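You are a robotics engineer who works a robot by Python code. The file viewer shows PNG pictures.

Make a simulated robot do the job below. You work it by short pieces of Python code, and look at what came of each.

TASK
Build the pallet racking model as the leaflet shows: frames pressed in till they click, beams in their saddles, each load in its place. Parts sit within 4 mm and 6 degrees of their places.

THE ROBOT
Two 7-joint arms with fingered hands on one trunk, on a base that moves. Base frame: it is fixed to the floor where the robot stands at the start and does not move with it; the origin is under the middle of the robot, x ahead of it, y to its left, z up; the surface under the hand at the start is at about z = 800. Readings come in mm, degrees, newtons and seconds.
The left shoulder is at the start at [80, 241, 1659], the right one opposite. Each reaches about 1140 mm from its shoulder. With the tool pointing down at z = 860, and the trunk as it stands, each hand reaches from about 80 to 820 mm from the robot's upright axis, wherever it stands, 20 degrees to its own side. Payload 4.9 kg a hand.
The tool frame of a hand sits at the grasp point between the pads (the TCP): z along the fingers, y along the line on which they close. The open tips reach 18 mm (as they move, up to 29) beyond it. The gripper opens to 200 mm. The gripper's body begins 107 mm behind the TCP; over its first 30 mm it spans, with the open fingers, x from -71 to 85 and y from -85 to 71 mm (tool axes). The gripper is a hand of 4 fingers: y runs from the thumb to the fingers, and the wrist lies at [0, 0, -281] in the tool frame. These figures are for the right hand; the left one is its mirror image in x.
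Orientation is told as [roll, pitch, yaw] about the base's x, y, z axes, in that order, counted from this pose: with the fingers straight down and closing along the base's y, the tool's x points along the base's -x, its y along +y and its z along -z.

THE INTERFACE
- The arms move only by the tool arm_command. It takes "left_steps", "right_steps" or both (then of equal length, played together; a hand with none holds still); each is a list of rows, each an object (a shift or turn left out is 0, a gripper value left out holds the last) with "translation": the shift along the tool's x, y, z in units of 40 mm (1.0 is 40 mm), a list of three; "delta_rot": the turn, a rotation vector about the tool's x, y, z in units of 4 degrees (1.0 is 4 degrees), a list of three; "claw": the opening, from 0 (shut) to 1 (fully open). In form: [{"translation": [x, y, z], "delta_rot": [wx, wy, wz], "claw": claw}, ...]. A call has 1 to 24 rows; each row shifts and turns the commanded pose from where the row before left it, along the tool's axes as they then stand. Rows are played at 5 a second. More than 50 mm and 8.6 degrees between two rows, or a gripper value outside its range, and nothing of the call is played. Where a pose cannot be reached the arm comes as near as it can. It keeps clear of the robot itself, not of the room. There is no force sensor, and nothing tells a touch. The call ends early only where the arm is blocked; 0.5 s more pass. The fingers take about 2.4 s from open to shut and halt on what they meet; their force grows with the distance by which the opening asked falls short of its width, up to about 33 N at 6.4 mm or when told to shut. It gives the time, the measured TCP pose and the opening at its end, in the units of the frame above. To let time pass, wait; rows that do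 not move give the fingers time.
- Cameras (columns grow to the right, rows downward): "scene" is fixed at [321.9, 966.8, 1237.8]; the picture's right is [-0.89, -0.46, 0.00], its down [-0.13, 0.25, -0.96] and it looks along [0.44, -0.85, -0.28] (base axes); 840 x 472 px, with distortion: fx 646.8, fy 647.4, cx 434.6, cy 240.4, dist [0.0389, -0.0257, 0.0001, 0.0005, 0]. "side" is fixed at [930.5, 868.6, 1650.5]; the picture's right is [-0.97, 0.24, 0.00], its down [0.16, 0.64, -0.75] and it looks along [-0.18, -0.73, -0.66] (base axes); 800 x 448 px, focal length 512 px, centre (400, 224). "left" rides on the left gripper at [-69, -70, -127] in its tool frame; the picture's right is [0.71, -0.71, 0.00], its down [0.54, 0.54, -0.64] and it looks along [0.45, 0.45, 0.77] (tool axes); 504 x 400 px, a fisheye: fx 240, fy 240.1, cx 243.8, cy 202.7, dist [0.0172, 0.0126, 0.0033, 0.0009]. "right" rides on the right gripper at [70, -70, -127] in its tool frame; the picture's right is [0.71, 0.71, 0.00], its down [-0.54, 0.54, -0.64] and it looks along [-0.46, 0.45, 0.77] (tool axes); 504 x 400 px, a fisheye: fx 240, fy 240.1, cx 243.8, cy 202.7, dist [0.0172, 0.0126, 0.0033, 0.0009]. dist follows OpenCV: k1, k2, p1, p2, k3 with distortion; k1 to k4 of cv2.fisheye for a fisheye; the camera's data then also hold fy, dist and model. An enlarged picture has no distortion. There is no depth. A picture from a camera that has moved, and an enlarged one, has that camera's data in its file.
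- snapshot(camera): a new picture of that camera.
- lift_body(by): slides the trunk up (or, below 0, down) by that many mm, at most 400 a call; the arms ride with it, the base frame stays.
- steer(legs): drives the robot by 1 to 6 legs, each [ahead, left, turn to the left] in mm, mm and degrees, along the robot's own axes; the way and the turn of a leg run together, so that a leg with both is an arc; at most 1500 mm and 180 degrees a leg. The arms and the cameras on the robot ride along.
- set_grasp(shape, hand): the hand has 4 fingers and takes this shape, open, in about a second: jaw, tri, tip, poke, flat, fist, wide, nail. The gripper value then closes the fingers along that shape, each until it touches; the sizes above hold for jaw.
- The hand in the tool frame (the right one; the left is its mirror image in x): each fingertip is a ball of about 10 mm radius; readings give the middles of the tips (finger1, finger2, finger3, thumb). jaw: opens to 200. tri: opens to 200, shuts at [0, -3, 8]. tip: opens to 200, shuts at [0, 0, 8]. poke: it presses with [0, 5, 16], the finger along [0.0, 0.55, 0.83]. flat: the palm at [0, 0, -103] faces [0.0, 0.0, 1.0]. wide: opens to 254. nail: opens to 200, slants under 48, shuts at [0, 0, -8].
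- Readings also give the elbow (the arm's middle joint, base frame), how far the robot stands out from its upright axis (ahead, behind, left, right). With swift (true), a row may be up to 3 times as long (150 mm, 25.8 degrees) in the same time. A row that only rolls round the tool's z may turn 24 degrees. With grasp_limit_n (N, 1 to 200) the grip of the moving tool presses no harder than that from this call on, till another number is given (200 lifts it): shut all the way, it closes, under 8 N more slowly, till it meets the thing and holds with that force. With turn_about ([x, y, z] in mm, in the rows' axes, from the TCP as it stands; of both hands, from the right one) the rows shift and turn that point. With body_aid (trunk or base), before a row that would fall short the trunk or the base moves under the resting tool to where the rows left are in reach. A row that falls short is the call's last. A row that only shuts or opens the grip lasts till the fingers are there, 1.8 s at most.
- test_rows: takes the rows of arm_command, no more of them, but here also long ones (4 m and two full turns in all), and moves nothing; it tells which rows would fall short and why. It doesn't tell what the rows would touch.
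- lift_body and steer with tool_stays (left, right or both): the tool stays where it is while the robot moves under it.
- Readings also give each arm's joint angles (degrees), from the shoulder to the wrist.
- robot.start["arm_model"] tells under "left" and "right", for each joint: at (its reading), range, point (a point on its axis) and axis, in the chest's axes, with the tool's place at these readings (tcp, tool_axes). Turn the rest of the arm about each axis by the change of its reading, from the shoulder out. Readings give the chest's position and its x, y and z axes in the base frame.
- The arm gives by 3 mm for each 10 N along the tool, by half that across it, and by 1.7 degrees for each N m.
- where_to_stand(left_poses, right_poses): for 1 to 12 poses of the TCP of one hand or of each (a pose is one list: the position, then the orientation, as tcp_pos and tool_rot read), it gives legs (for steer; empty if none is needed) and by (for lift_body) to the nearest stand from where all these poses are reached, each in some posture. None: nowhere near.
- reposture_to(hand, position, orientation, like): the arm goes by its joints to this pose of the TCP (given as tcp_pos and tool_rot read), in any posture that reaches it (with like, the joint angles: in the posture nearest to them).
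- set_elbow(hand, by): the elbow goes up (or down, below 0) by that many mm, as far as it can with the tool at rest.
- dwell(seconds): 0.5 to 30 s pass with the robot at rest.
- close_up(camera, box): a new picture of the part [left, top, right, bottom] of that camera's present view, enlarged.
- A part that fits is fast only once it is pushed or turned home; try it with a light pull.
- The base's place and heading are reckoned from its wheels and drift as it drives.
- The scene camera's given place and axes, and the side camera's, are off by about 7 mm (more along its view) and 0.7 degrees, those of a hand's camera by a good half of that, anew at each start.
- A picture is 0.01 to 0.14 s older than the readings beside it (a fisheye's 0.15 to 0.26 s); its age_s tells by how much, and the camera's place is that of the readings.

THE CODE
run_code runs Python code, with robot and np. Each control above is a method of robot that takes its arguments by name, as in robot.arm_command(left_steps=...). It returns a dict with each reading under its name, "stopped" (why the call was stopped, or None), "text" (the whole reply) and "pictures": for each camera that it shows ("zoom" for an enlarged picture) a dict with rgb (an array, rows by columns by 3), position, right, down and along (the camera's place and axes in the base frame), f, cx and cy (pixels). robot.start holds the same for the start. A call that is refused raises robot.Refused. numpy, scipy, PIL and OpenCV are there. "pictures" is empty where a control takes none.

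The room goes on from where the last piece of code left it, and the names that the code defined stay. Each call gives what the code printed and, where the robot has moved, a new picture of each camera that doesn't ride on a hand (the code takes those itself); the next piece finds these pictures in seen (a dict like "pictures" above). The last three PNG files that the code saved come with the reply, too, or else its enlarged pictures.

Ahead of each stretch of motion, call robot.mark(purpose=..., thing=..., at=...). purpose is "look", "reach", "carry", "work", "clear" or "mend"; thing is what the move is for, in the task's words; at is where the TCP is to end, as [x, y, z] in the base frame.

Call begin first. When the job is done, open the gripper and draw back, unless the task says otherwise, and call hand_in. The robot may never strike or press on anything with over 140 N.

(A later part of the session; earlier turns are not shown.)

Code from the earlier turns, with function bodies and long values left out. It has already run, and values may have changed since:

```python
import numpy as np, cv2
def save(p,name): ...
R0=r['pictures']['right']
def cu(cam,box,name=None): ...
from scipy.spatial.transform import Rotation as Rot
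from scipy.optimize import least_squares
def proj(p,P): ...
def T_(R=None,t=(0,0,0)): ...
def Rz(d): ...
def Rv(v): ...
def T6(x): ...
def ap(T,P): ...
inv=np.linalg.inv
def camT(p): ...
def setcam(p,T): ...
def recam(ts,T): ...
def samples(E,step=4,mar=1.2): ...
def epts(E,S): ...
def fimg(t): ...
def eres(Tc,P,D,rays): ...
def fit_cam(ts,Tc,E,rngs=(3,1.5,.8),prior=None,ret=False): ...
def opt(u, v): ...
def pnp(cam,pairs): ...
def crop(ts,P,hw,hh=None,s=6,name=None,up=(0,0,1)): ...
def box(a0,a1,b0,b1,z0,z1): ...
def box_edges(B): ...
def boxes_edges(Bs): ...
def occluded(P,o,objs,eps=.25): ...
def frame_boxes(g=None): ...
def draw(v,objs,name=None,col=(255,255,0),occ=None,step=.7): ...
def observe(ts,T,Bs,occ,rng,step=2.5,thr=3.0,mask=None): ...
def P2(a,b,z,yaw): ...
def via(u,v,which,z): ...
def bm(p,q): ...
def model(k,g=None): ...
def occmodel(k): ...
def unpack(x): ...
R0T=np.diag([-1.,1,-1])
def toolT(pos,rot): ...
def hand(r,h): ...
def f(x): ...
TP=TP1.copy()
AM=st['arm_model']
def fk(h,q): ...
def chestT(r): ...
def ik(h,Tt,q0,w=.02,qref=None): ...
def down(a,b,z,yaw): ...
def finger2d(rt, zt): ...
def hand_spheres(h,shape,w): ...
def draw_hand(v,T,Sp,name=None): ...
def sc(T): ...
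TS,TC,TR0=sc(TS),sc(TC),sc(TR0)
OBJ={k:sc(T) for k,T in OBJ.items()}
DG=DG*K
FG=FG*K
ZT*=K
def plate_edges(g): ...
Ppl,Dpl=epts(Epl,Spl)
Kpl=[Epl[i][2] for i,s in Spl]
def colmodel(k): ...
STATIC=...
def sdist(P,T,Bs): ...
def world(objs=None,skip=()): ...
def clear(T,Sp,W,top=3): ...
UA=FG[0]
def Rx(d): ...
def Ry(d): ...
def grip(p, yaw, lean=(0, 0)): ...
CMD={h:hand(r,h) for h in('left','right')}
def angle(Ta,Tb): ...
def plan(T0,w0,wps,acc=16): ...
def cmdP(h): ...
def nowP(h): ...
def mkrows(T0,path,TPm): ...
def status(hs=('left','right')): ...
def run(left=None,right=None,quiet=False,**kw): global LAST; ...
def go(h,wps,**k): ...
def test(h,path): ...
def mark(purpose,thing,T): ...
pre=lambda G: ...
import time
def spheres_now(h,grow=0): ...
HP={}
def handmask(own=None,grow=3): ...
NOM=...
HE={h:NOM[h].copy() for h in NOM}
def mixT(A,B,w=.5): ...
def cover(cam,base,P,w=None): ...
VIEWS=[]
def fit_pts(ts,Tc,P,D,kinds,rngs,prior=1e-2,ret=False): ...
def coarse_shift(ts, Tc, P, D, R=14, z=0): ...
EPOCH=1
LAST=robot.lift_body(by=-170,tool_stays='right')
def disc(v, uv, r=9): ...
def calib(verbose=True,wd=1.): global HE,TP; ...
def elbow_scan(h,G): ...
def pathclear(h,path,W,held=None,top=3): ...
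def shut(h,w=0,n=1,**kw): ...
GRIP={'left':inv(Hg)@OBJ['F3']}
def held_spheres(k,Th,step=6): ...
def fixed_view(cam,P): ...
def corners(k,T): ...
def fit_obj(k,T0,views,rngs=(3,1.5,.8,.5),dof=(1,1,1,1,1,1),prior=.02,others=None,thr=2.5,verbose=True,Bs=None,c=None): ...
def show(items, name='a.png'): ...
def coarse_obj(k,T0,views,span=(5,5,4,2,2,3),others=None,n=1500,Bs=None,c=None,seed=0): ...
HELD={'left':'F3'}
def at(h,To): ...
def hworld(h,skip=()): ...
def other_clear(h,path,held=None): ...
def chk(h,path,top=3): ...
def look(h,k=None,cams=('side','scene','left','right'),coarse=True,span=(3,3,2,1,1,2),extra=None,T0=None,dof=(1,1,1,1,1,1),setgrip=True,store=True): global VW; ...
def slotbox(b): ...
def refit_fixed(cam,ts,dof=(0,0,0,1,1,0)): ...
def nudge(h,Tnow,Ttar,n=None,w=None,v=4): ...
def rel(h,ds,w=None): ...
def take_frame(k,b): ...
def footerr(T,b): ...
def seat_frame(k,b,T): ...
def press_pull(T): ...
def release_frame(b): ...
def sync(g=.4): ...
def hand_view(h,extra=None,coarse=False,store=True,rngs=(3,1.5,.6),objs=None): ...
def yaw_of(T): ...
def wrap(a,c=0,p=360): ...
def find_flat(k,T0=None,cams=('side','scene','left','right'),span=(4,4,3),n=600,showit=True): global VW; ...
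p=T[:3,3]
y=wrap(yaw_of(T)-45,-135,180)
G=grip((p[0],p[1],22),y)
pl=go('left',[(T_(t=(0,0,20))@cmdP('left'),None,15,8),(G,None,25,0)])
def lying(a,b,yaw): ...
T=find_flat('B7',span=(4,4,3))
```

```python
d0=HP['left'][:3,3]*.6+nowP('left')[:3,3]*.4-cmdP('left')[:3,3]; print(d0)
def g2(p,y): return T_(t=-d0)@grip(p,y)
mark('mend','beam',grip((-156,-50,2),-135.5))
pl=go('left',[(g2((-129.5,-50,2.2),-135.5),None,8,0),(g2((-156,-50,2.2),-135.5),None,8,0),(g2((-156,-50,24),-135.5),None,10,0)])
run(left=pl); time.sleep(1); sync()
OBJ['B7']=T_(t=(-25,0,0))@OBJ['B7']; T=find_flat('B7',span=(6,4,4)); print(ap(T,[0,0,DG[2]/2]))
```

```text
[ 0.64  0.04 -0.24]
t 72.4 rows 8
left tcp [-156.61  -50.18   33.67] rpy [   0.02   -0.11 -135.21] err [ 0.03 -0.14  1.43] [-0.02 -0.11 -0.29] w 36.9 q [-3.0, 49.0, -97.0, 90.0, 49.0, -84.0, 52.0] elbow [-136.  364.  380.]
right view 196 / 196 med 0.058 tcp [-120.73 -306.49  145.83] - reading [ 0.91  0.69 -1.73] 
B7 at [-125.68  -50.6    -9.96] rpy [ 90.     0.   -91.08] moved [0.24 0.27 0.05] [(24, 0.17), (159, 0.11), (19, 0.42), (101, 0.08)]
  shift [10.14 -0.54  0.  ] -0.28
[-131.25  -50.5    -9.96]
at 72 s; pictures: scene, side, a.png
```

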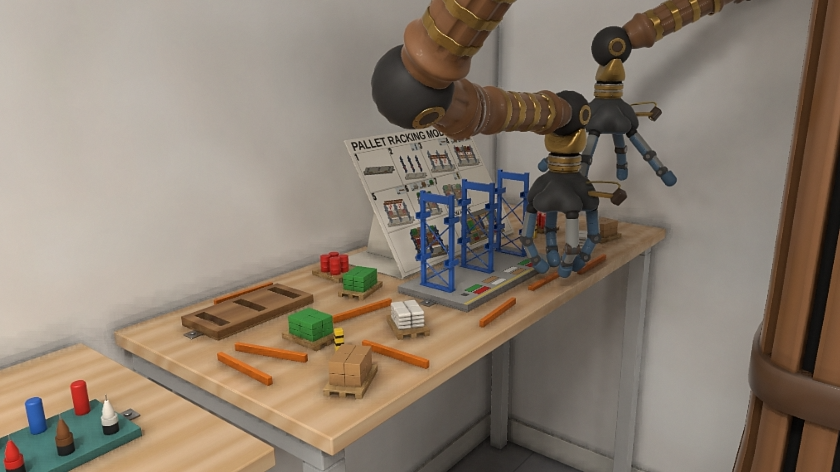

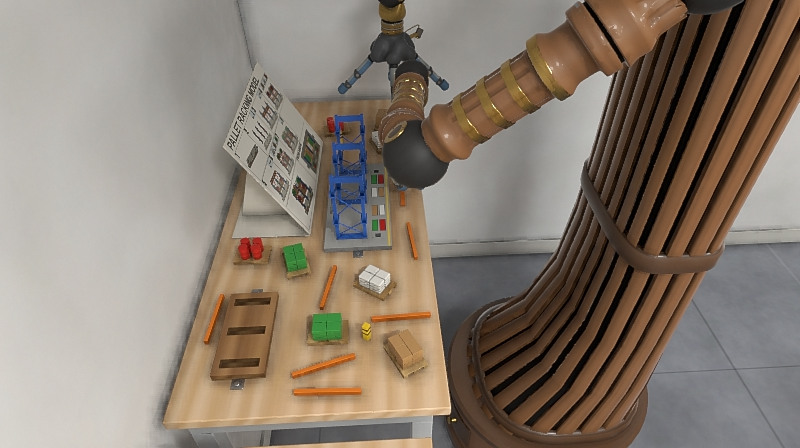

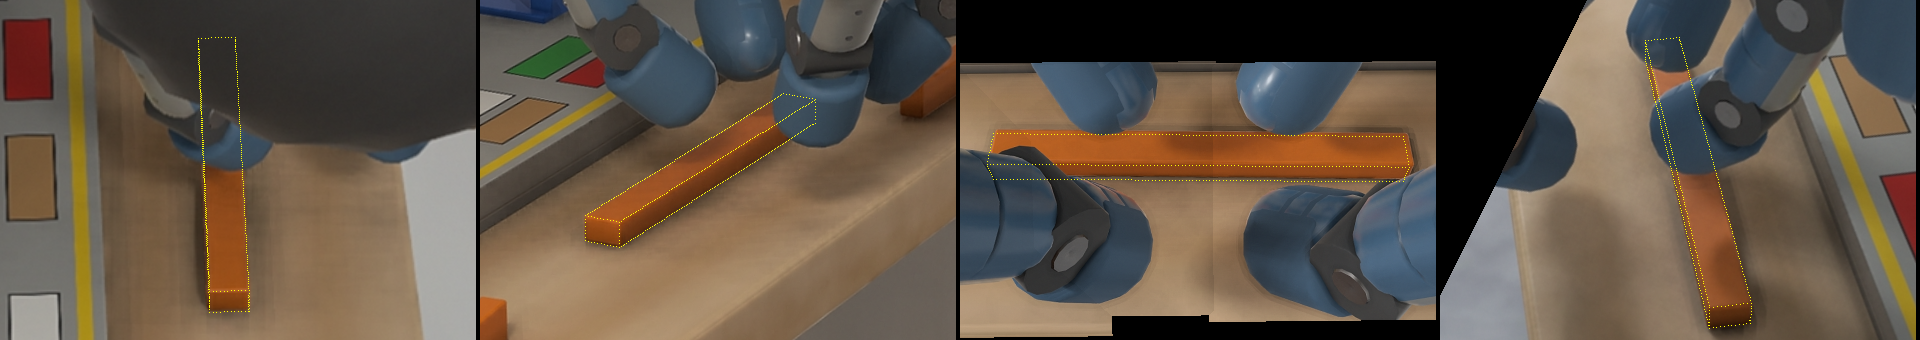

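```python
def beam_yaw(k,c=-135): return wrap(yaw_of(OBJ[k])-45,c,180)
k='B6'; p=OBJ[k][:3,3]; y=beam_yaw(k)
G=grip((p[0],p[1],18),y); mark('reach','beam',grip((p[0],p[1],ZT+10),y))
pl=go('left',[(grip((p[0],p[1]-10,30),y),40,46,20),(G,None,20,0)]); chk('left',pl); run(left=pl); time.sleep(1); sync()
T=find_flat(k,cams=('side','scene','left'))
```

```text
left 8 rows [(16.7, 'B6', 3.5, 7), (20.0, 'plate', 1.5, 7), (20.8, 'B7', 0.5, 0)] other hand 81.4
t 74.4 rows 8
left tcp [-143.85  148.02   27.4 ] rpy [   0.12   -0.01 -130.21] err [-0.13  1.16  1.4 ] [-0.12 -0.01  0.31] w 38.3 q [30.0, 51.0, -116.0, 110.0, 45.0, -84.0, 52.0] elbow [-160.  556.  384.]
left view 194 / 194 med 0.04 tcp [-142.59  146.37   26.2 ] - reading [ 1.26 -1.04 -0.59] 
B6 at [-143.73  147.3   -13.77] rpy [  0.     0.   -84.64] moved [-0.1   0.68  0.11] [(111, 0.18), (24, 0.06)]
  shift [-0.01  0.45  0.  ] 0.26
at 74 s; pictures: scene, side, a.png
```

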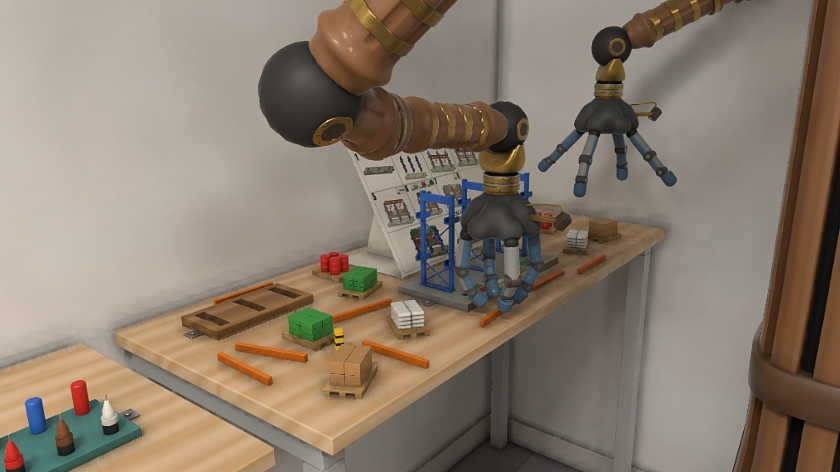

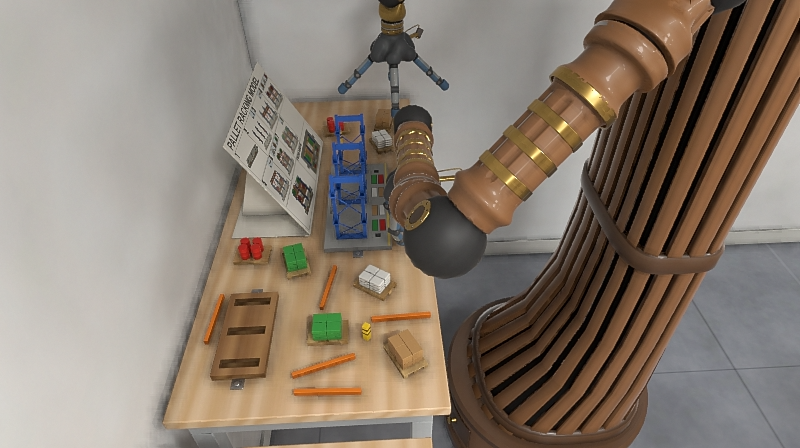

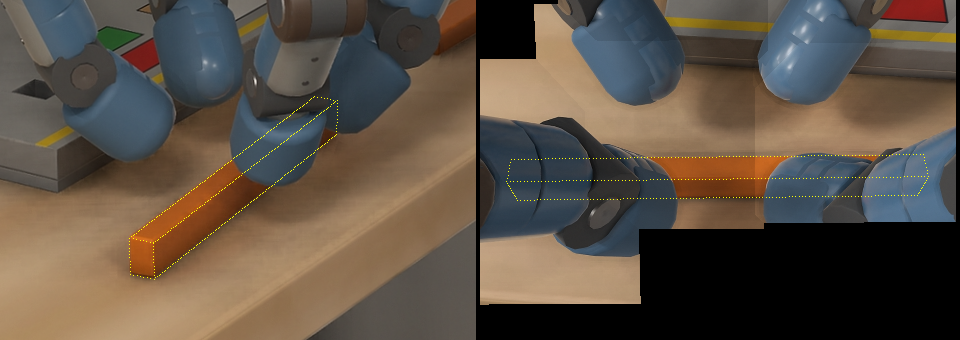

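```python
def est(h):
    # best guess of where the hand is, in the plate's frame
    b=robot.snapshot(camera=h)['pictures'][h]; M=inv(TP)@mixT(hand(LAST,h),camT(b)@inv(NOM[h])); M=mixT(M,cmdP(h),.35)
    if h in HP and np.linalg.norm(HP[h][:3,3]-M[:3,3])<4: M[:3,3]=.5*M[:3,3]+.5*HP[h][:3,3]
    return M
def down_to(h,G,v=9):
    E_=est(h); Gc=G@inv(E_)@cmdP(h); return go(h,[(Gc,None,v,0)])
p=OBJ[k][:3,3]; G=grip((p[0],p[1],ZT+10),beam_yaw(k))
run(left=down_to('left',G)); time.sleep(.5); tl,v=hand_view('left',store=False); print(LAST['left_fingertips'])
shut('left',grasp_limit_n=8)
z=cu('scene',[450,260,550,335],'b.png')
```

```text
t 75.5 rows 3
left tcp [-143.64  146.93    6.1 ] rpy [  -0.18    0.09 -129.31] err [ 0.66 -0.61  1.96] [ 0.15  0.07 -0.18] w 38.8 q [30.0, 50.0, -117.0, 108.0, 44.0, -82.0, 52.0] elbow [-168.  556.  372.]
left view 168 / 168 med 0.036 tcp [-142.38  147.37    4.99] - reading [ 0.95  0.37 -1.3 ] 
[[-28.8, -0.9, 8.6], [0.0, 29.2, 8.2], [29.2, 0.3, 8.5], [-0.3, -29.7, 8.2]]
t 76.2 rows 1
left tcp [-143.5   147.26    6.1 ] rpy [  -0.18    0.09 -129.31] err [ 0.8  -0.28  1.96] [ 0.15  0.07 -0.18] w 23.8 q [30.0, 50.0, -117.0, 108.0, 44.0, -82.0, 52.0] elbow [-168.  556.  372.]
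[[-21.6, -0.1, 7.8], [-0.3, 22.0, 7.8], [22.2, -0.6, 8.2], [0.4, -22.0, 8.0]]
at 76 s; pictures: scene, side, b.png
```

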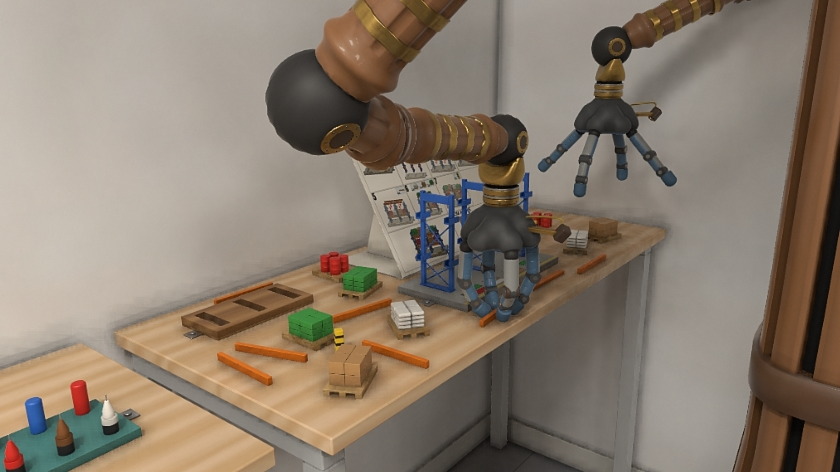

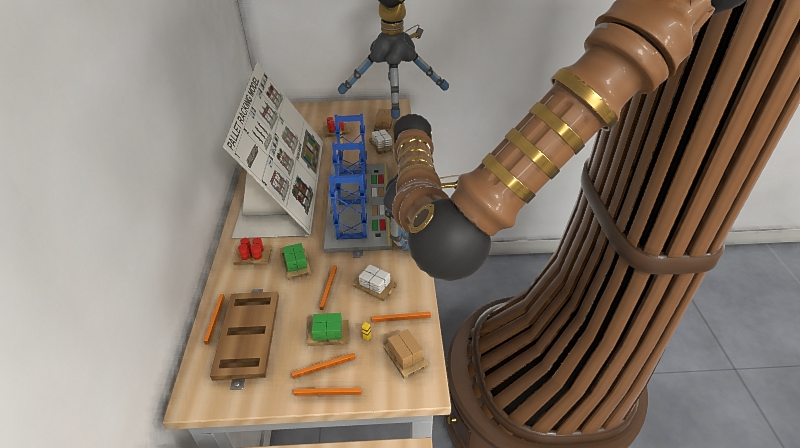

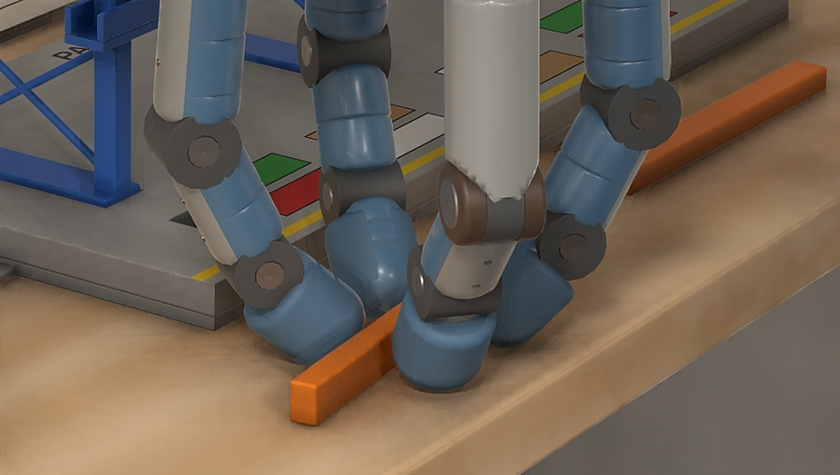

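```python
shut('left',n=3)
z=cu('left',[180,120,310,250],'b.png')
```

```text
t 77.3 rows 3
left tcp [-143.75  147.01    6.5 ] rpy [  -0.28    0.09 -129.31] err [ 0.54 -0.53  2.36] [ 0.25  0.07 -0.18] w 15.2 q [30.0, 50.0, -117.0, 108.0, 44.0, -82.0, 52.0] elbow [-168.  556.  372.]
[[-15.5, -1.5, 6.6], [1.2, 14.4, 7.5], [14.9, 2.1, 6.3], [0.0, -15.7, 7.0]]
at 77 s; pictures: scene, side, b.png
```

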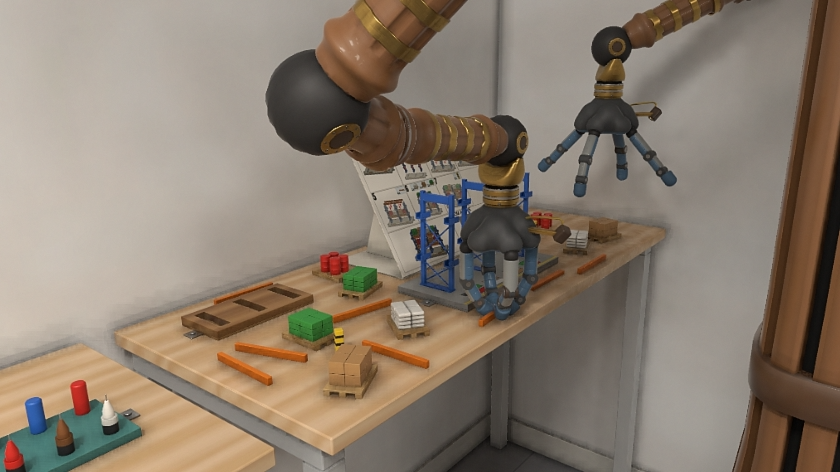

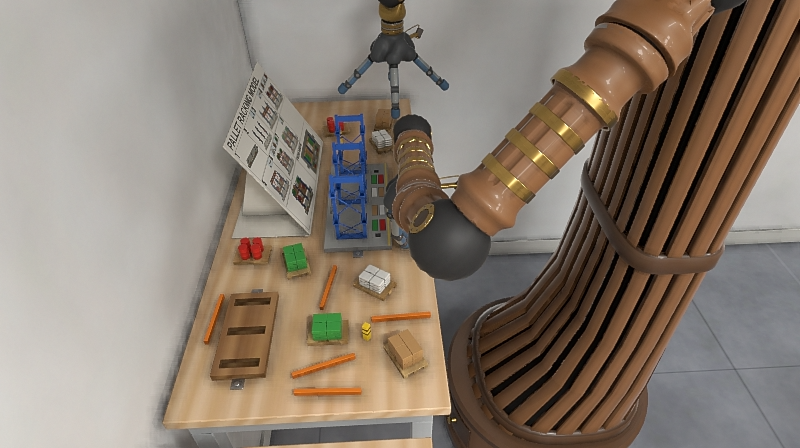

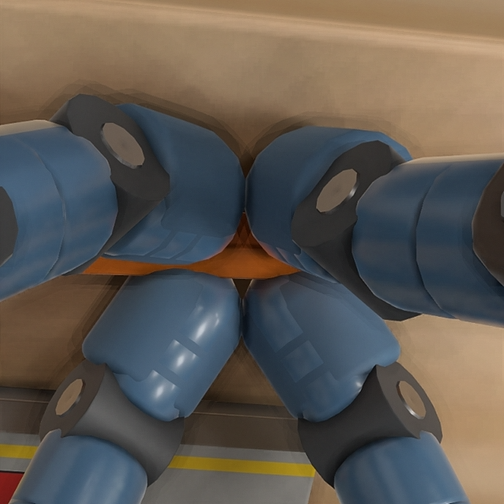

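```python
GRIP['left']=inv(est('left'))@T_(t=(0,0,1))@OBJ[k]; HELD['left']=k
mark('carry','beam',grip((UA,-66,66),-135))
run(left=go('left',[(T_(t=(0,0,14))@cmdP('left'),None,7,4),(T_(t=(0,0,45))@cmdP('left'),None,20,0)])); time.sleep(1); sync(); print(LAST['left_fingertips'])
T=look('left',cams=('side','scene','left','right'),span=(3,3,3,5,3,3))
def showheld(k,T,hw=75,hh=45,s=4,extra=()): show([(v[0],ap(T,[0,0,5]),hw,hh,s,[(T,model(k))]+list(extra)) for v in VW.values()])
showheld(k,T,s=3.2); print(GRIP['left'])
```

```text
t 78.8 rows 5
left tcp [-142.84  147.51   49.8 ] rpy [  -0.28    0.09 -129.31] err [ 1.46 -0.04  0.66] [ 0.25  0.07 -0.18] w 14.5 q [30.0, 52.0, -115.0, 113.0, 46.0, -86.0, 54.0] elbow [-156.  559.  386.]
[[-15.5, -1.5, 6.6], [1.2, 14.4, 7.5], [15.8, 1.8, 6.8], [0.0, -15.7, 7.0]]
left view 223 / 223 med 0.036 tcp [-142.99  147.96   48.06] - reading [ 0.76  0.14 -1.81] 
right view 246 / 246 med 0.067 tcp [-120.68 -306.71  146.23] - reading [ 1.02  0.37 -1.34] 
B6 at [-144.72  154.82   31.19] rpy [  3.69   3.1  -82.34] moved [-4.01  8.97  3.01  1.07 -1.54  1.47] [(80, 0.03), (1, 0.0)]
in-hand change [-7.42 -0.52 -0.75] [3.65 3.09 2.15]
[[-0.68  0.73 -0.08  4.44]
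 [ 0.73  0.68 -0.01 -6.  ]
 [ 0.05 -0.07 -1.   18.64]
 [ 0.    0.    0.    1.  ]]
at 79 s; pictures: scene, side, a.png
```

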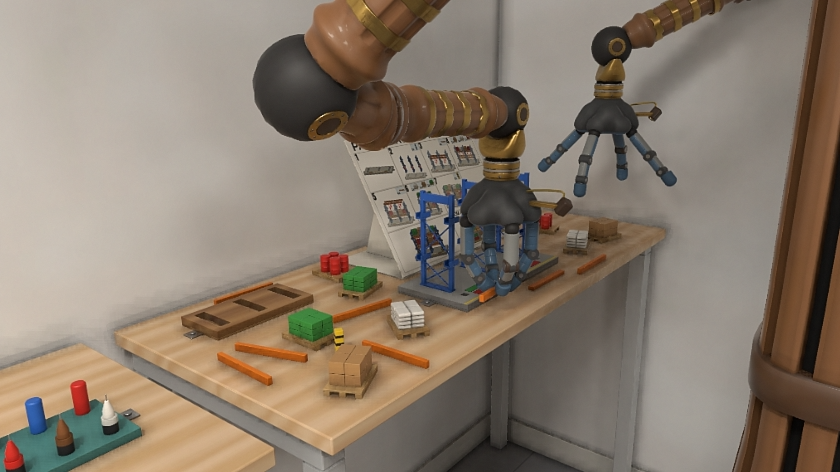

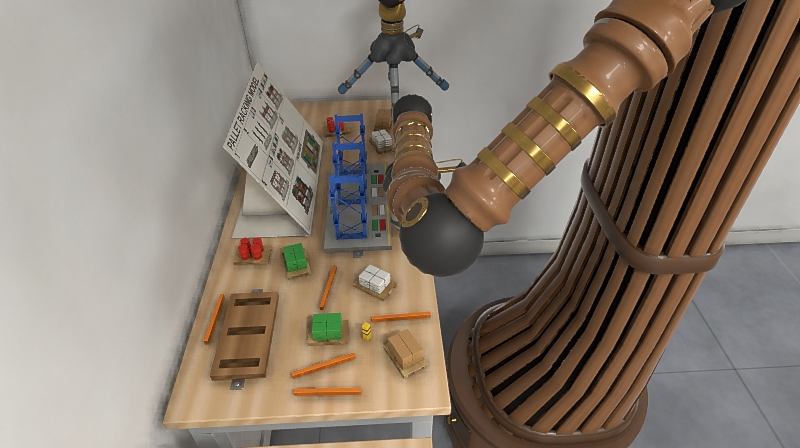

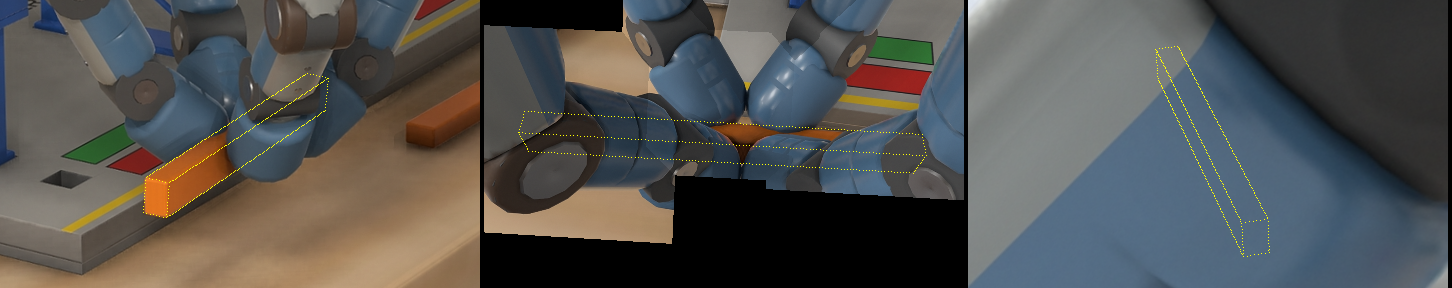

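```python
GRIP['left']=T_(Rz(-45)@np.diag([1.,-1,-1]),(0,0,19)); 
Tb=nowP('left')@GRIP['left']
if abs(wrap(yaw_of(Tb)-(-85)))>90: GRIP['left']=GRIP['left']@T_(Rz(180))
OBJ['B6']=nowP('left')@GRIP['left']; print(yaw_of(OBJ['B6']),OBJ['B6'][:3,3])
ZF=1.55; ZB1=ZF+FG[10]; ZB2=ZB1+FG[12]; ZL1=ZB1+DG[2]; ZL2=ZB2+DG[2]
def sph_occ(P,o,Sp):
    d=o-P; Ln=np.linalg.norm(d,axis=1,keepdims=True); d=d/Ln; c=Sp[None,:,:3]-P[:,None]; t=np.clip((c*d[:,None]).sum(2),0,Ln)
    return (np.linalg.norm(c-t[...,None]*d[:,None],axis=2)<Sp[None,:,3]).any(1)
def wsph(T,Sp,grow=0): return np.c_[ap(T,Sp[:,:3]),Sp[:,3]+grow]
Eb=boxes_edges(model('B6')); Pb,_=epts(Eb,samples(Eb,4)); Pb=Pb[np.abs(Pb[:,0])>45]
fr=[(OBJ[f],model(f)) for f in('F1','F2','F3')]; SpL=hand_spheres('left','jaw',12); SpR=hand_spheres('right','tip',200)
cases=[]
for a in(UA+14,UA,-UA,-UA-14):
    for b in(-66,66):
        Tb=P2(a,b,ZB1+10,-90); cases.append((ap(Tb,Pb),wsph(Tb@inv(GRIP['left']),SpL,3),Tb))
sweep=np.vstack([wsph(P2(a,b,z,-90)@inv(GRIP['left']),SpL)[::3] for a,b,z in((-100,-66,65),(-100,66,65),(-60,-66,200),(-145,147,40),(-40,-66,65))])
Ch=inv(TP)@chestT(LAST); res=[]
for az in(10,20,30,40):
  for el in(25,35,45):
    for dist in(290,330,380):
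        z=-np.array([-np.cos(np.radians(el))*np.cos(np.radians(az)),-np.cos(np.radians(el))*np.sin(np.radians(az)),np.sin(np.radians(el))]); p=np.array([0,0,60])-z*dist
        R0_=Rot.align_vectors([z],[[0,0,-1]])[0].as_matrix()
        for roll in(-45,0,45,90):
            T=T_(R0_@Rz(roll)@R0T,p); Sr=wsph(T,SpR,3); cl=(np.linalg.norm(Sr[::2,None,:3]-sweep[None,:,:3],axis=2)-Sr[::2,3,None]-sweep[None,:,3]).min()
            if cl<35 or clear(T,SpR,world())[0][0]<30: continue
            o=(T@HE['right'])[:3,3]; own=Sr[SpR[:,4]<4.5]; sc_=[]
            for Pw,Sl,Tb in cases:
                vis=~occluded(Pw,o,fr+[(Tb,model('B6'))])&~sph_occ(Pw,o,np.vstack([Sl,own])); sc_.append(min(vis[Pb[:,0]>0].sum(),vis[Pb[:,0]<0].sum()))
            pv=(~sph_occ(Ppl[::3],o,np.vstack([own,cases[4][1]]))).mean()
            res.append((np.mean(sc_)+min(sc_),az,el,dist,roll,round(cl),sc_,round(pv,2),T))
res.sort(key=lambda r:-r[0])
for r_ in res[:14]:
    q,e=ik('right',inv(Ch)@r_[-1],LAST['right_joint angles']); print(r_[1:-1],r_[-1][:3,3].round(0),q.round(0),round(e,1),ap(Ch,fk('right',q)[1][3]).round(0))
```

```text
-84.31280883386877 [-142.89  147.59   30.8 ]
(10, 25, 290, 0, 46, [np.int64(18), np.int64(8), np.int64(18), np.int64(15), np.int64(17), np.int64(12), np.int64(17), np.int64(11)], np.float64(1.0)) [-259.  -46.  183.] [ 105.   80. -145.  145.   24.  -31.  -40.] 128.1 [-564. -490.  561.]
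(10, 25, 330, 0, 74, [np.int64(12), np.int64(9), np.int64(12), np.int64(14), np.int64(17), np.int64(13), np.int64(17), np.int64(12)], np.float64(1.0)) [-295.  -52.  199.] [ 105.   86. -145.  145.   38.  -24.  -52.] 145.3 [-567. -499.  610.]
(20, 25, 290, -45, 45, [np.int64(18), np.int64(7), np.int64(18), np.int64(12), np.int64(18), np.int64(15), np.int64(18), np.int64(15)], np.float64(0.96)) [-247.  -90.  183.] [ 105.   86. -145.  145.   22.  -25.   13.] 104.2 [-567. -500.  611.]
(20, 25, 330, -45, 74, [np.int64(18), np.int64(7), np.int64(18), np.int64(12), np.int64(18), np.int64(15), np.int64(18), np.int64(15)], np.float64(1.0)) [-281. -102.  199.] [ 105.   93. -145.  145.   37.  -18.    0.] 118.1 [-568. -504.  663.]
(10, 25, 380, 0, 116, [np.int64(9), np.int64(9), np.int64(9), np.int64(14), np.int64(17), np.int64(13), np.int64(17), np.int64(13)], np.float64(1.0)) [-339.  -60.  221.] [ 105.   93. -145.  145.   66.  -18.  -78.] 166.9 [-568. -504.  666.]
(20, 25, 380, -45, 118, [np.int64(12), np.int64(7), np.int64(17), np.int64(12), np.int64(17), np.int64(14), np.int64(17), np.int64(14)], np.float64(1.0)) [-324. -118.  221.] [ 105.  101. -145.  145.   69.  -13.  -30.] 136.7 [-567. -501.  722.]
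(10, 35, 380, 0, 67, [np.int64(11), np.int64(9), np.int64(12), np.int64(12), np.int64(16), np.int64(9), np.int64(15), np.int64(9)], np.float64(0.99)) [-307.  -54.  278.] [ 105.   98. -145.  145.  100.   -9. -109.] 141.9 [-568. -503.  704.]
(20, 35, 330, -45, 56, [np.int64(18), np.int64(7), np.int64(18), np.int64(12), np.int64(17), np.int64(11), np.int64(16), np.int64(10)], np.float64(1.0)) [-254.  -92.  249.] [ 105.   96. -145.  145.   34.   -9.    5.] 86.6 [-568. -504.  689.]
(20, 35, 380, -45, 82, [np.int64(18), np.int64(7), np.int64(18), np.int64(12), np.int64(16), np.int64(11), np.int64(16), np.int64(10)], np.float64(1.0)) [-293. -106.  278.] [ 105.  105. -145.  145.  126.   -6.  -84.] 105.1 [-566. -496.  759.]
(10, 25, 330, -45, 86, [np.int64(18), np.int64(5), np.int64(18), np.int64(10), np.int64(18), np.int64(17), np.int64(18), np.int64(17)], np.float64(1.0)) [-295.  -52.  199.] [ 105.   86. -145.  145.   38.  -24.   -7.] 145.3 [-567. -499.  610.]
(10, 25, 380, -45, 134, [np.int64(18), np.int64(5), np.int64(18), np.int64(10), np.int64(18), np.int64(17), np.int64(18), np.int64(17)], np.float64(1.0)) [-339.  -60.  221.] [ 105.   93. -145.  145.   66.  -18.  -33.] 166.9 [-568. -504.  666.]
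(20, 35, 290, -45, 41, [np.int64(18), np.int64(6), np.int64(18), np.int64(12), np.int64(17), np.int64(11), np.int64(17), np.int64(9)], np.float64(0.99)) [-223.  -81.  226.] [ 105.   89. -145.  145.   16.  -19.   20.] 71.1 [-567. -502.  629.]
(10, 35, 380, -45, 100, [np.int64(18), np.int64(5), np.int64(18), np.int64(10), np.int64(18), np.int64(14), np.int64(18), np.int64(14)], np.float64(1.0)) [-307.  -54.  278.] [ 105.   98. -145.  145.  100.   -9.  -64.] 141.8 [-568. -503.  704.]
(10, 25, 290, -45, 49, [np.int64(18), np.int64(3), np.int64(18), np.int64(8), np.int64(18), np.int64(17), np.int64(18), np.int64(17)], np.float64(1.0)) [-259.  -46.  183.] [ 105.   80. -145.  145.   24.  -31.    5.] 128.1 [-564. -490.  561.]
at 79 s; pictures: none, as the robot has not moved
```

```python
rs=np.random.RandomState(1); res=[]; sh=ap(Ch,AM['right']['point'][1]); t0=time.time()
def evalpose(T):
    w=ap(T,[0,0,-281]); dw=np.linalg.norm(w-sh)
    if dw<470 or dw>800 or np.hypot(*(w-sh)[:2])<170 or w[0]<-480: return None
    Sr=wsph(T,SpR,3); cl=(np.linalg.norm(Sr[::3,None,:3]-sweep[None,::2,:3],axis=2)-Sr[::3,3,None]-sweep[None,::2,3]).min()
    if cl<40: return None
    Tc=T@HE['right']; o=Tc[:3,3]; own=Sr[SpR[:,4]<4.5]; sc_=[]; base=setcam(R0,Tc); uv=proj(base,np.array([[0,130,60],[0,-130,60.]]))
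    if np.hypot(uv[:,0]-244,uv[:,1]-203).max()>195: return None
    for Pw,Sl,Tb in cases:
        vis=~occluded(Pw,o,fr+[(Tb,model('B6'))])&~sph_occ(Pw,o,np.vstack([Sl[::2],own[::2]])); sc_.append(int(min(vis[Pb[:,0]>0].sum(),vis[Pb[:,0]<0].sum())))
    pv=(~sph_occ(Ppl[::5],o,own[::2])).mean(); d=np.linalg.norm(o-[0,0,60]); az=np.degrees(np.arctan2(-o[1],-o[0]))
    return (np.mean(sc_)+min(sc_)+5*pv-d/60-az/15,round(cl),sc_,round(pv,2),round(d),round(az),T)
for i in range(2500):
    p=rs.uniform([-330,-330,40],[-120,-60,230]); T=grip(p,rs.uniform(-70,40),(rs.uniform(-10,45),rs.uniform(-60,0)))
    r_=evalpose(T)
    if r_ and clear(T,SpR,world())[0][0]>25: res.append(r_)
    if time.time()-t0>60: break
res.sort(key=lambda r:-r[0]); print(i,len(res))
for r_ in res[:12]:
    q,e=ik('right',inv(Ch)@r_[-1],LAST['right_joint angles']); print(round(r_[0],1),r_[1:-1],r_[-1][:3,3].round(0),Rot.from_matrix(r_[-1][:3,:3]@R0T).as_euler('xyz',degrees=True).round(0),q.round(0),round(e,1))
```

```text
2499 294
19.7 (137, [10, 11, 19, 19, 19, 17, 22, 17], np.float64(1.0), 570, 38) [-298. -272.   63.] [ 47. -24. -34.] [ 105.   86. -145.  109.  128.  -32. -113.] 92.8
18.6 (120, [10, 8, 19, 19, 21, 19, 22, 19], np.float64(0.95), 543, 34) [-329. -184.   60.] [ 40. -24. -16.] [ 105.   83. -145.  119.  101.  -36.  -98.] 86.6
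18.4 (76, [8, 10, 8, 19, 19, 16, 19, 19], np.float64(1.0), 472, 22) [-276. -121.   64.] [ 54. -15. -44.] [ 105.   78. -145.  124.   82.  -27.  -54.] 100.3
18.1 (120, [11, 11, 19, 15, 16, 12, 16, 12], np.float64(1.0), 520, 48) [-238. -257.   51.] [ 19. -47.   7.] [ 105.   83. -145.  112.  116.  -20. -141.] 67.4
17.3 (94, [10, 6, 19, 19, 21, 19, 23, 19], np.float64(1.0), 511, 33) [-272. -212.   90.] [ 56. -26. -41.] [ 105.   86. -145.  117.  126.  -24. -109.] 101.6
16.1 (65, [8, 9, 16, 15, 17, 11, 16, 10], np.float64(1.0), 435, 37) [-214. -160.  108.] [ 36. -58. -21.] [ 105.   83. -145.  130.   37.  -15.  -50.] 100.3
14.8 (73, [8, 11, 16, 12, 16, 10, 15, 10], np.float64(1.0), 470, 39) [-226. -196.  101.] [ 19. -58.  -9.] [ 105.   85. -145.  133.   24.  -25.  -38.] 101.9
14.8 (161, [9, 9, 19, 15, 17, 13, 16, 12], np.float64(1.0), 588, 47) [-273. -317.   66.] [ 31. -42. -11.] [ 105.   87. -145.  106.  136.  -29. -147.] 82.8
14.2 (153, [6, 9, 19, 19, 19, 16, 20, 15], np.float64(1.0), 567, 42) [-303. -258.   47.] [ 40. -23. -15.] [ 105.   83. -145.  107.  123.  -37. -123.] 66.8
14.1 (90, [9, 5, 15, 16, 18, 16, 18, 17], np.float64(1.0), 480, 32) [-259. -170.   47.] [ 40. -30. -27.] [ 105.   79. -145.  123.   70.  -26.  -63.] 82.1
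13.7 (50, [9, 8, 9, 18, 18, 6, 18, 6], np.float64(1.0), 446, 21) [-254. -176.   48.] [ 47.  16. -74.] [ 105.   79. -145.  122.   72.  -24.   -1.] 81.1
13.6 (81, [8, 11, 16, 12, 14, 10, 14, 10], np.float64(1.0), 521, 39) [-255. -243.   94.] [ 50.  -8. -34.] [ 105.   87. -145.  112.  138.  -30. -110.] 47.6
at 79 s; pictures: none, as the robot has not moved
```

```python
res=[]; t0=time.time()
for i in range(1500):
    p=rs.uniform([-230,-330,60],[-90,-200,200]); T=grip(p,rs.uniform(-30,30),(rs.uniform(0,30),rs.uniform(-30,0)))
    r_=evalpose(T)
    if r_ and clear(T,SpR,world())[0][0]>25: res.append(r_)
res.sort(key=lambda r:-r[0]); n=0
for r_ in res[:60]:
    q,e=ik('right',inv(Ch)@r_[-1],LAST['right_joint angles'])
    if e<.5 and q[0]<103 and q[2]>-143:
        print(round(r_[0],1),r_[1:-1],r_[-1][:3,3].round(0),Rot.from_matrix(r_[-1][:3,:3]@R0T).as_euler('xyz',degrees=True).round(0),q.round(0)); n+=1
        if n==1: GOBS=r_[-1]
        if n>6: break
def refpts(objs):
    # plate marks and the frames that stand in the plate
    P,D,Kn=[Ppl],[Dpl],list(Kpl)
    for f in('F1','F2','F3'):
        E=boxes_edges(frame_boxes()[1:]); p,d=epts(E,samples(E,4)); P.append(ap(OBJ[f],p)); D.append(d@OBJ[f][:3,:3].T); Kn+=['g']*len(p)
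    return np.vstack(P),np.vstack(D),np.array(Kn)
def hand_view(h,extra=None,coarse=False,store=True,rngs=(3,1.5,.6),objs=None):
    b=robot.snapshot(camera=h)['pictures'][h]; Hb=mixT(hand(LAST,h),camT(b)@inv(NOM[h])); Tc=inv(TP)@Hb@HE[h]; base=setcam(b,Tc); objs=OBJ if objs is None else objs
    Pa,Da,Ka=refpts(objs); ispl=np.arange(len(Pa))<len(Ppl)
    occ=[(T,colmodel(k) if k[0]!='F' else model(k)) for k,T in objs.items()]
    vis=~occluded(Pa+np.outer(ispl,[0,0,.3]),Tc[:3,3],occ)&handmask(h)(Pa,[base]); uv=proj(base,Pa); q=ap(inv(Tc),Pa)
    vis&=(uv[:,0]>4)&(uv[:,0]<500)&(uv[:,1]>4)&(uv[:,1]<396)&(q[:,2]>.42*np.linalg.norm(q,axis=1))&(np.linalg.norm(q,axis=1)>70)
    P,D,Kn,pl_=Pa[vis],Da[vis],Ka[vis],ispl[vis]
    if len(P)<120: HP.pop(h,None); return recam(cover(h,base,extra),Tc) if extra is not None else [],None
    ts=cover(h,base,np.vstack([P]+([] if extra is None else [extra])))
    T1=coarse_shift(ts,Tc,P[pl_],D[pl_],R=4) if pl_.sum()>80 else Tc
    if pl_.sum()>80: T1=fit_pts(ts,T1,P[pl_],D[pl_],Kn[pl_],(1.5,.7),prior=.3)[0]
    T1,med,idx,rays=fit_pts(ts,T1,P,D,Kn,(1.5,.8,.5),prior=.03)
    if len(idx)<.6*len(P) or med>.13: T1,med,idx,rays=fit_pts(ts,Tc,P,D,Kn,(3,2,1.4,1,.5),prior=.03)
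    Hp=T1@inv(HE[h]); d=Hp[:3,3]-(inv(TP)@Hb)[:3,3]; good=len(idx)>=.5*len(P) and med<.15 and np.linalg.norm(d)<4.5
    print(h,'view',len(idx),'/',len(P),'med',round(med,3),'tcp',Hp[:3,3],'- reading',d,'' if good else 'BAD')
    if not good: HP.pop(h,None); return recam(ts,Tc),None
    v=dict(h=h,Hb=Hb,Tc=T1,P=P[idx],D=D[idx],rays=rays,epoch=EPOCH,q=LAST[h+'_joint angles'],med=med); HP[h]=Hp
    if store and len(idx)>200 and not any(u['h']==h and np.linalg.norm(u['Hb'][:3,3]-Hb[:3,3])<8 for u in VIEWS[-6:]): VIEWS.append(v)
    return recam(ts,T1),v
for f in('F1','F2','F3'): print(OBJ[f][:3,3],Rot.from_matrix(OBJ[f][:3,:3]).as_euler('xyz',degrees=True))
t0=time.time(); hand_view('left'); hand_view('right'); print(time.time()-t0)
```

```text
[  0.07 131.72   1.55] [ 0.03  0.01 -0.17]
[ 0.01 -0.09  1.56] [0.07 0.03 0.23]
[  -0.04 -132.24    1.51] [-0.02  0.03  0.38]
left view 548 / 567 med 0.067 tcp [-142.5   147.48   47.56] - reading [ 1.24 -0.34 -2.31] 
right view 382 / 397 med 0.084 tcp [-120.79 -306.5   146.51] - reading [ 0.92  0.57 -1.06] 
12.032129287719727
at 79 s; pictures: 642_zoom.png, 644_zoom.png, 645_zoom.png
```

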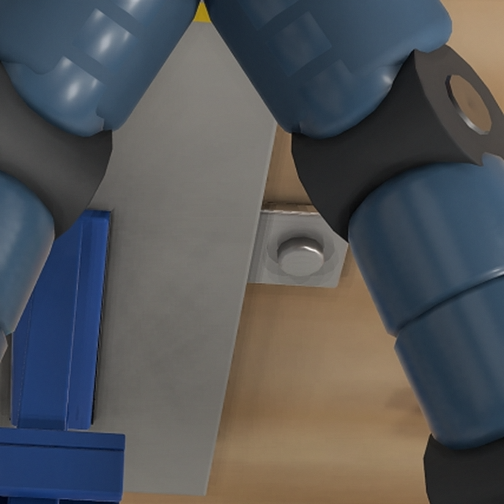

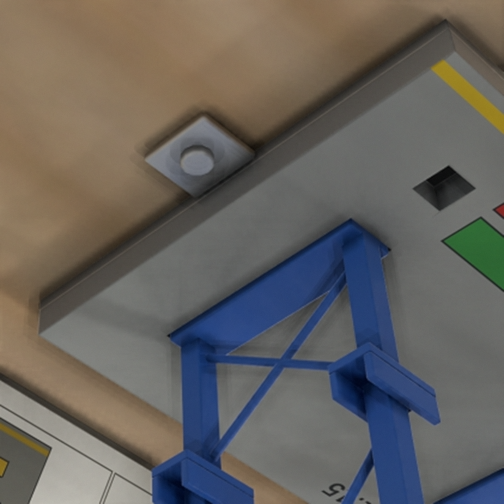

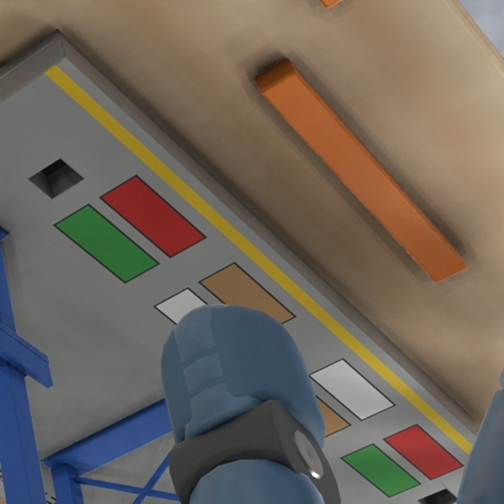

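```python
for p,yw,ln in(((-130,-270,150),15,(20,-10)),((-140,-250,150),10,(15,-20)),((-150,-240,120),0,(15,-20)),((-110,-260,140),20,(22,-8)),((-150,-230,160),10,(10,-20))):
    T=grip(p,yw,ln); r_=evalpose(T); q,e=ik('right',inv(Ch)@T,LAST['right_joint angles']); print(p,yw,ln,r_ and r_[:-1],q.round(0),round(e,1),ap(Ch,fk('right',q)[1][3]).round(0))
    pr=go('right',[(T,None,40,0)]); print(robot.test_rows(right_steps=mkrows(CMD['right'],pr,TP))['text'].split('\n')[0])
```

```text
(-130, -270, 150) 15 (20, -10) (np.float64(-7.309755981948123), 40, [0, 0, 0, 0, 0, 0, 0, 0], np.float64(1.0), 486, 63) [ 102.   82. -122.  121.   82.  -51.  -85.] 0.0 [-532. -502.  591.]
every row is in reach
(-140, -250, 150) 10 (15, -20) None [ 105.   85. -130.  131.   58.  -40.  -63.] 0.0 [-559. -500.  605.]
every row is in reach
(-150, -240, 120) 0 (15, -20) None [ 105.   82. -133.  129.   53.  -39.  -51.] 0.0 [-559. -496.  585.]
every row is in reach
(-110, -260, 140) 20 (22, -8) None [  99.   79. -121.  117.   85.  -53.  -92.] 0.0 [-508. -500.  569.]
every row is in reach
(-150, -230, 160) 10 (10, -20) None [ 105.   83. -130.  137.   47.  -48.  -54.] 0.0 [-558. -498.  593.]
every row is in reach
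at 79 s; pictures: scene, side
```

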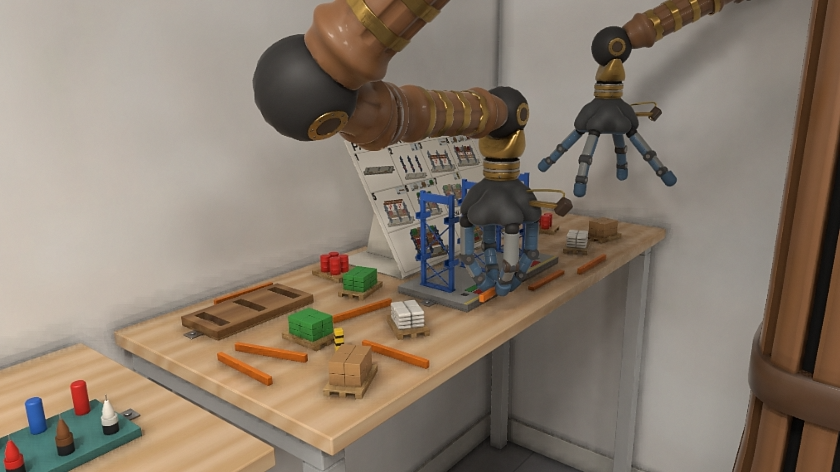

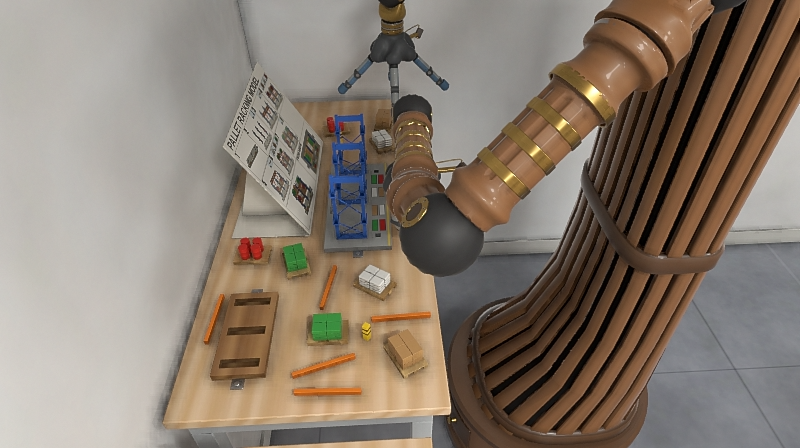

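```python
def fit_beam(h,k,V,Hp,prior_T,sd=(1,.5,1.2,4,2,2),verbose=True):
    """in-hand pose from the pictures, held near prior_T (tool frame) by sd (beam axes)"""
    Bs=model(k); E=boxes_edges(Bs); sd=np.array(sd,float); x=np.zeros(6); cc=T_(t=(0,0,DG[2]*.8) if k[0]=='B' else (0,0,30))
    mk=lambda x:Hp@prior_T@cc@T6(x)@inv(cc)
    oth=[(T,colmodel(j) if j[0]!='F' else model(j)) for j,T in OBJ.items() if j!=k]+[STATIC['plate'],STATIC['leaflet']]
    masks=[handmask(own,1 if own==h else 2.5) for ts,own,w in V]
    for rng in(2.5,1.8,1.2,.8,.6):
        T=mk(x); ob=[]
        for (ts,own,w),m in zip(V,masks):
            if not len(ts): continue
            S,rays=observe(ts,T,Bs,oth+[(T,Bs+(colmodel(k)[4:] if k[0]=='R' else []))],rng,step=1.5,thr=3,mask=m)
            if len(S): ob.append((camT(ts[0]),)+epts(E,S)+(rays,w,own))
        def f(x):
            T=mk(x); return np.concatenate([w*eres(Tc,ap(T,P),D@T[:3,:3].T,rays) for Tc,P,D,rays,w,o in ob]+[np.zeros(0)])
        fs=max(.15,rng/4)
        def g(x): r=f(x); return np.r_[np.sign(r)*fs*np.sqrt(np.log1p((r/fs)**2)),x/sd*.6]
        x=least_squares(g,x).x
    T=mk(x)
    if verbose: print(k,'at',T[:3,3],'rpy',Rot.from_matrix(T[:3,:3]).as_euler('xyz',degrees=True),'vs prior',x,[(o,len(P),round(float(np.median(np.abs(eres(Tc,ap(T,P),D@T[:3,:3].T,rays)))),2)) for Tc,P,D,rays,w,o in ob])
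    return T
def look2(h,cams=('side','scene'),sd=(1,.5,1.2,4,2,2),coarse=None):
    global VW
    k=HELD[h]; T=nowP(h)@GRIP[h]; P=corners(k,T); VW={}; OBJ[k]=T
    ts,v=hand_view(h,extra=P); VW[h]=(ts,h,1); Hp=HP[h] if v is not None else est(h)
    for c in cams:
        if c in('side','scene'):
            vis=handmask(None,0)(P,[dict(position={'side':TS,'scene':TC}[c][:3,3])])
            if vis.sum()>3: VW[c]=(fixed_view(c,P),None,1)
        else:
            ts,v2=hand_view(c,extra=P); VW[c]=(ts,c,1 if v2 is not None else .2)
    G=GRIP[h]
    if coarse: G=inv(Hp)@coarse_obj(k,Hp@G,list(VW.values()),coarse,n=600)
    T=fit_beam(h,k,list(VW.values()),Hp,G,sd); GRIP[h]=inv(Hp)@T; OBJ[k]=T; return T
GRIP['left']=GRIP['left']@T_(t=(.5,0,0))
T=look2('left',cams=('side','scene')); showheld(k,T); print(GRIP['left'])
```

```text
left view 546 / 567 med 0.067 tcp [-142.49  147.47   47.55] - reading [ 1.26 -0.35 -2.32] 
B6 at [-142.01  147.16   29.29] rpy [  2.94   1.59 -84.31] vs prior [0.13 0.02 0.73 3.12 1.44 0.02] [('left', 4, 0.47), (None, 98, 0.06)]
[[-0.71  0.71 -0.06  0.07]
 [ 0.71  0.71 -0.02  0.64]
 [ 0.03 -0.05 -1.   18.26]
 [ 0.    0.    0.    1.  ]]
at 79 s; pictures: a.png
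```

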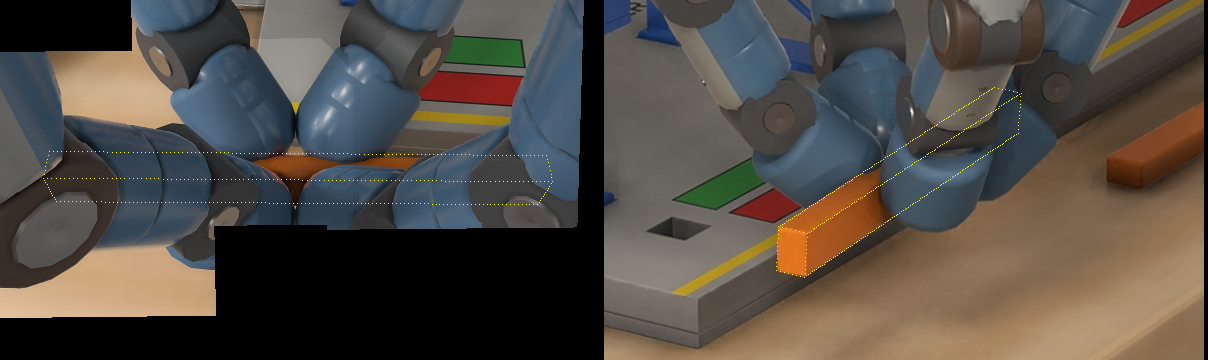

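```python
def beamT(a,b,z,yaw=-90): return P2(a,b,z,yaw)
def hb(h,a,b,z,yaw=-90): return at(h,P2(a,b,z,yaw))
mark('carry','beam',hb('left',UA,-66,ZB1+4))
pl=go('left',[(hb('left',-125,110,200),None,46,70),(hb('left',-30,-66,203),None,46,40),(hb('left',53,-66,203),None,40,22),(hb('left',53,-66,66),None,32,0)])
chk('left',pl,5); test('left',pl)
```

```text
left 16 rows [(3.1, 'F2', 3.0, 15), (7.7, 'F3', 2.0, 15), (9.7, 'held-F2', 12), (9.8, 'held-F3', 12), (36.8, 'F1', 4.0, 1)] other hand 118.7
every row is in reach
left fingertips at the last pose, as now bent (base frame): [[847.0, -251.0, 891.0], [870.0, -256.0, 890.0], [874.0, -236.0, 890.0], [852.0, -231.0, 891.0]]
at 79 s; pictures: scene, side
```

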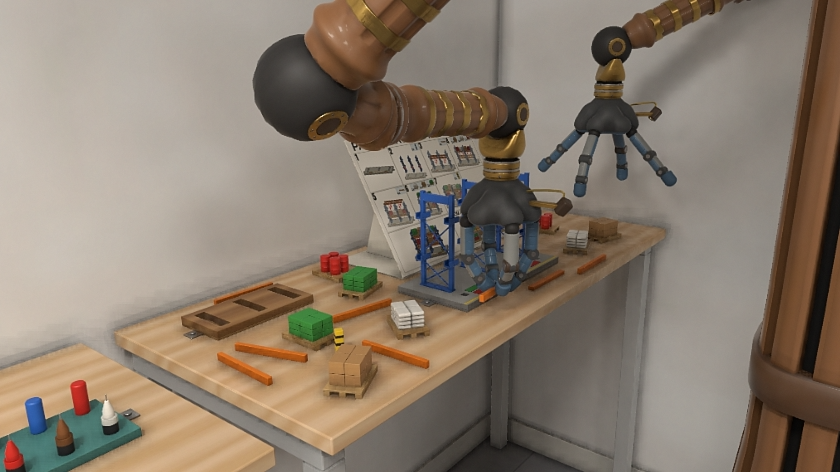

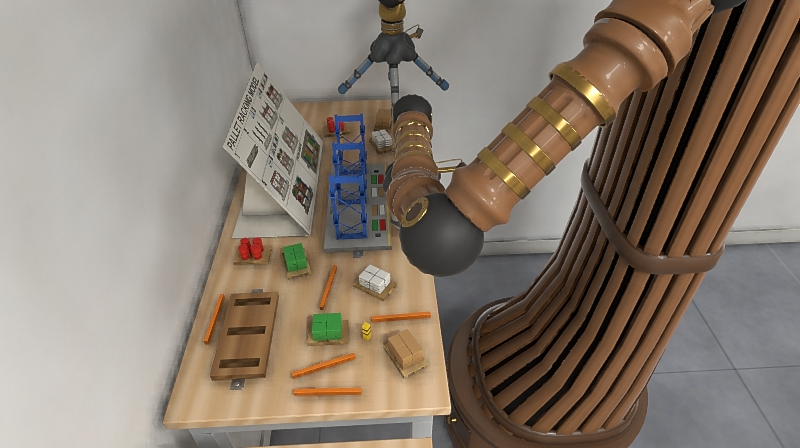

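```python
pl=go('left',[(hb('left',-125,110,203),None,46,70),(hb('left',-30,-66,206),None,46,40),(hb('left',54,-66,206),None,40,22),(hb('left',54,-66,74),None,32,0)])
run(left=pl); time.sleep(1); sync()
FR=lambda:[(OBJ[f],model(f)) for f in('F1','F2','F3')]
T=look2('left',cams=('side','scene','right')); showheld(k,T,hw=80,hh=60,s=3.5)
```

```text
t 82.5 rows 16
left tcp [ 56.48 -65.82  91.52] rpy [  -0.98   -3.11 -134.91] err [ 1.98 -0.68 -0.73] [-0.22  0.12 -0.08] w 14.2 q [-9.0, 61.0, -85.0, 62.0, 65.0, -80.0, 27.0] elbow [-90. 319. 462.]
left view 1051 / 1231 med 0.101 tcp [ 56.41 -66.38  91.14] - reading [ 0.54 -0.25  0.  ] 
right view 386 / 399 med 0.084 tcp [-120.9  -306.8   145.75] - reading [ 0.79  0.33 -1.82] 
B6 at [ 54.69 -67.65  72.6 ] rpy [ -1.27  -0.7  -91.66] vs prior [ 0.34 -1.01 -0.3  -1.25 -0.86 -1.66] [('left', 5, 0.25), (None, 105, 0.1), (None, 60, 0.12)]
at 82 s; pictures: scene, side
```

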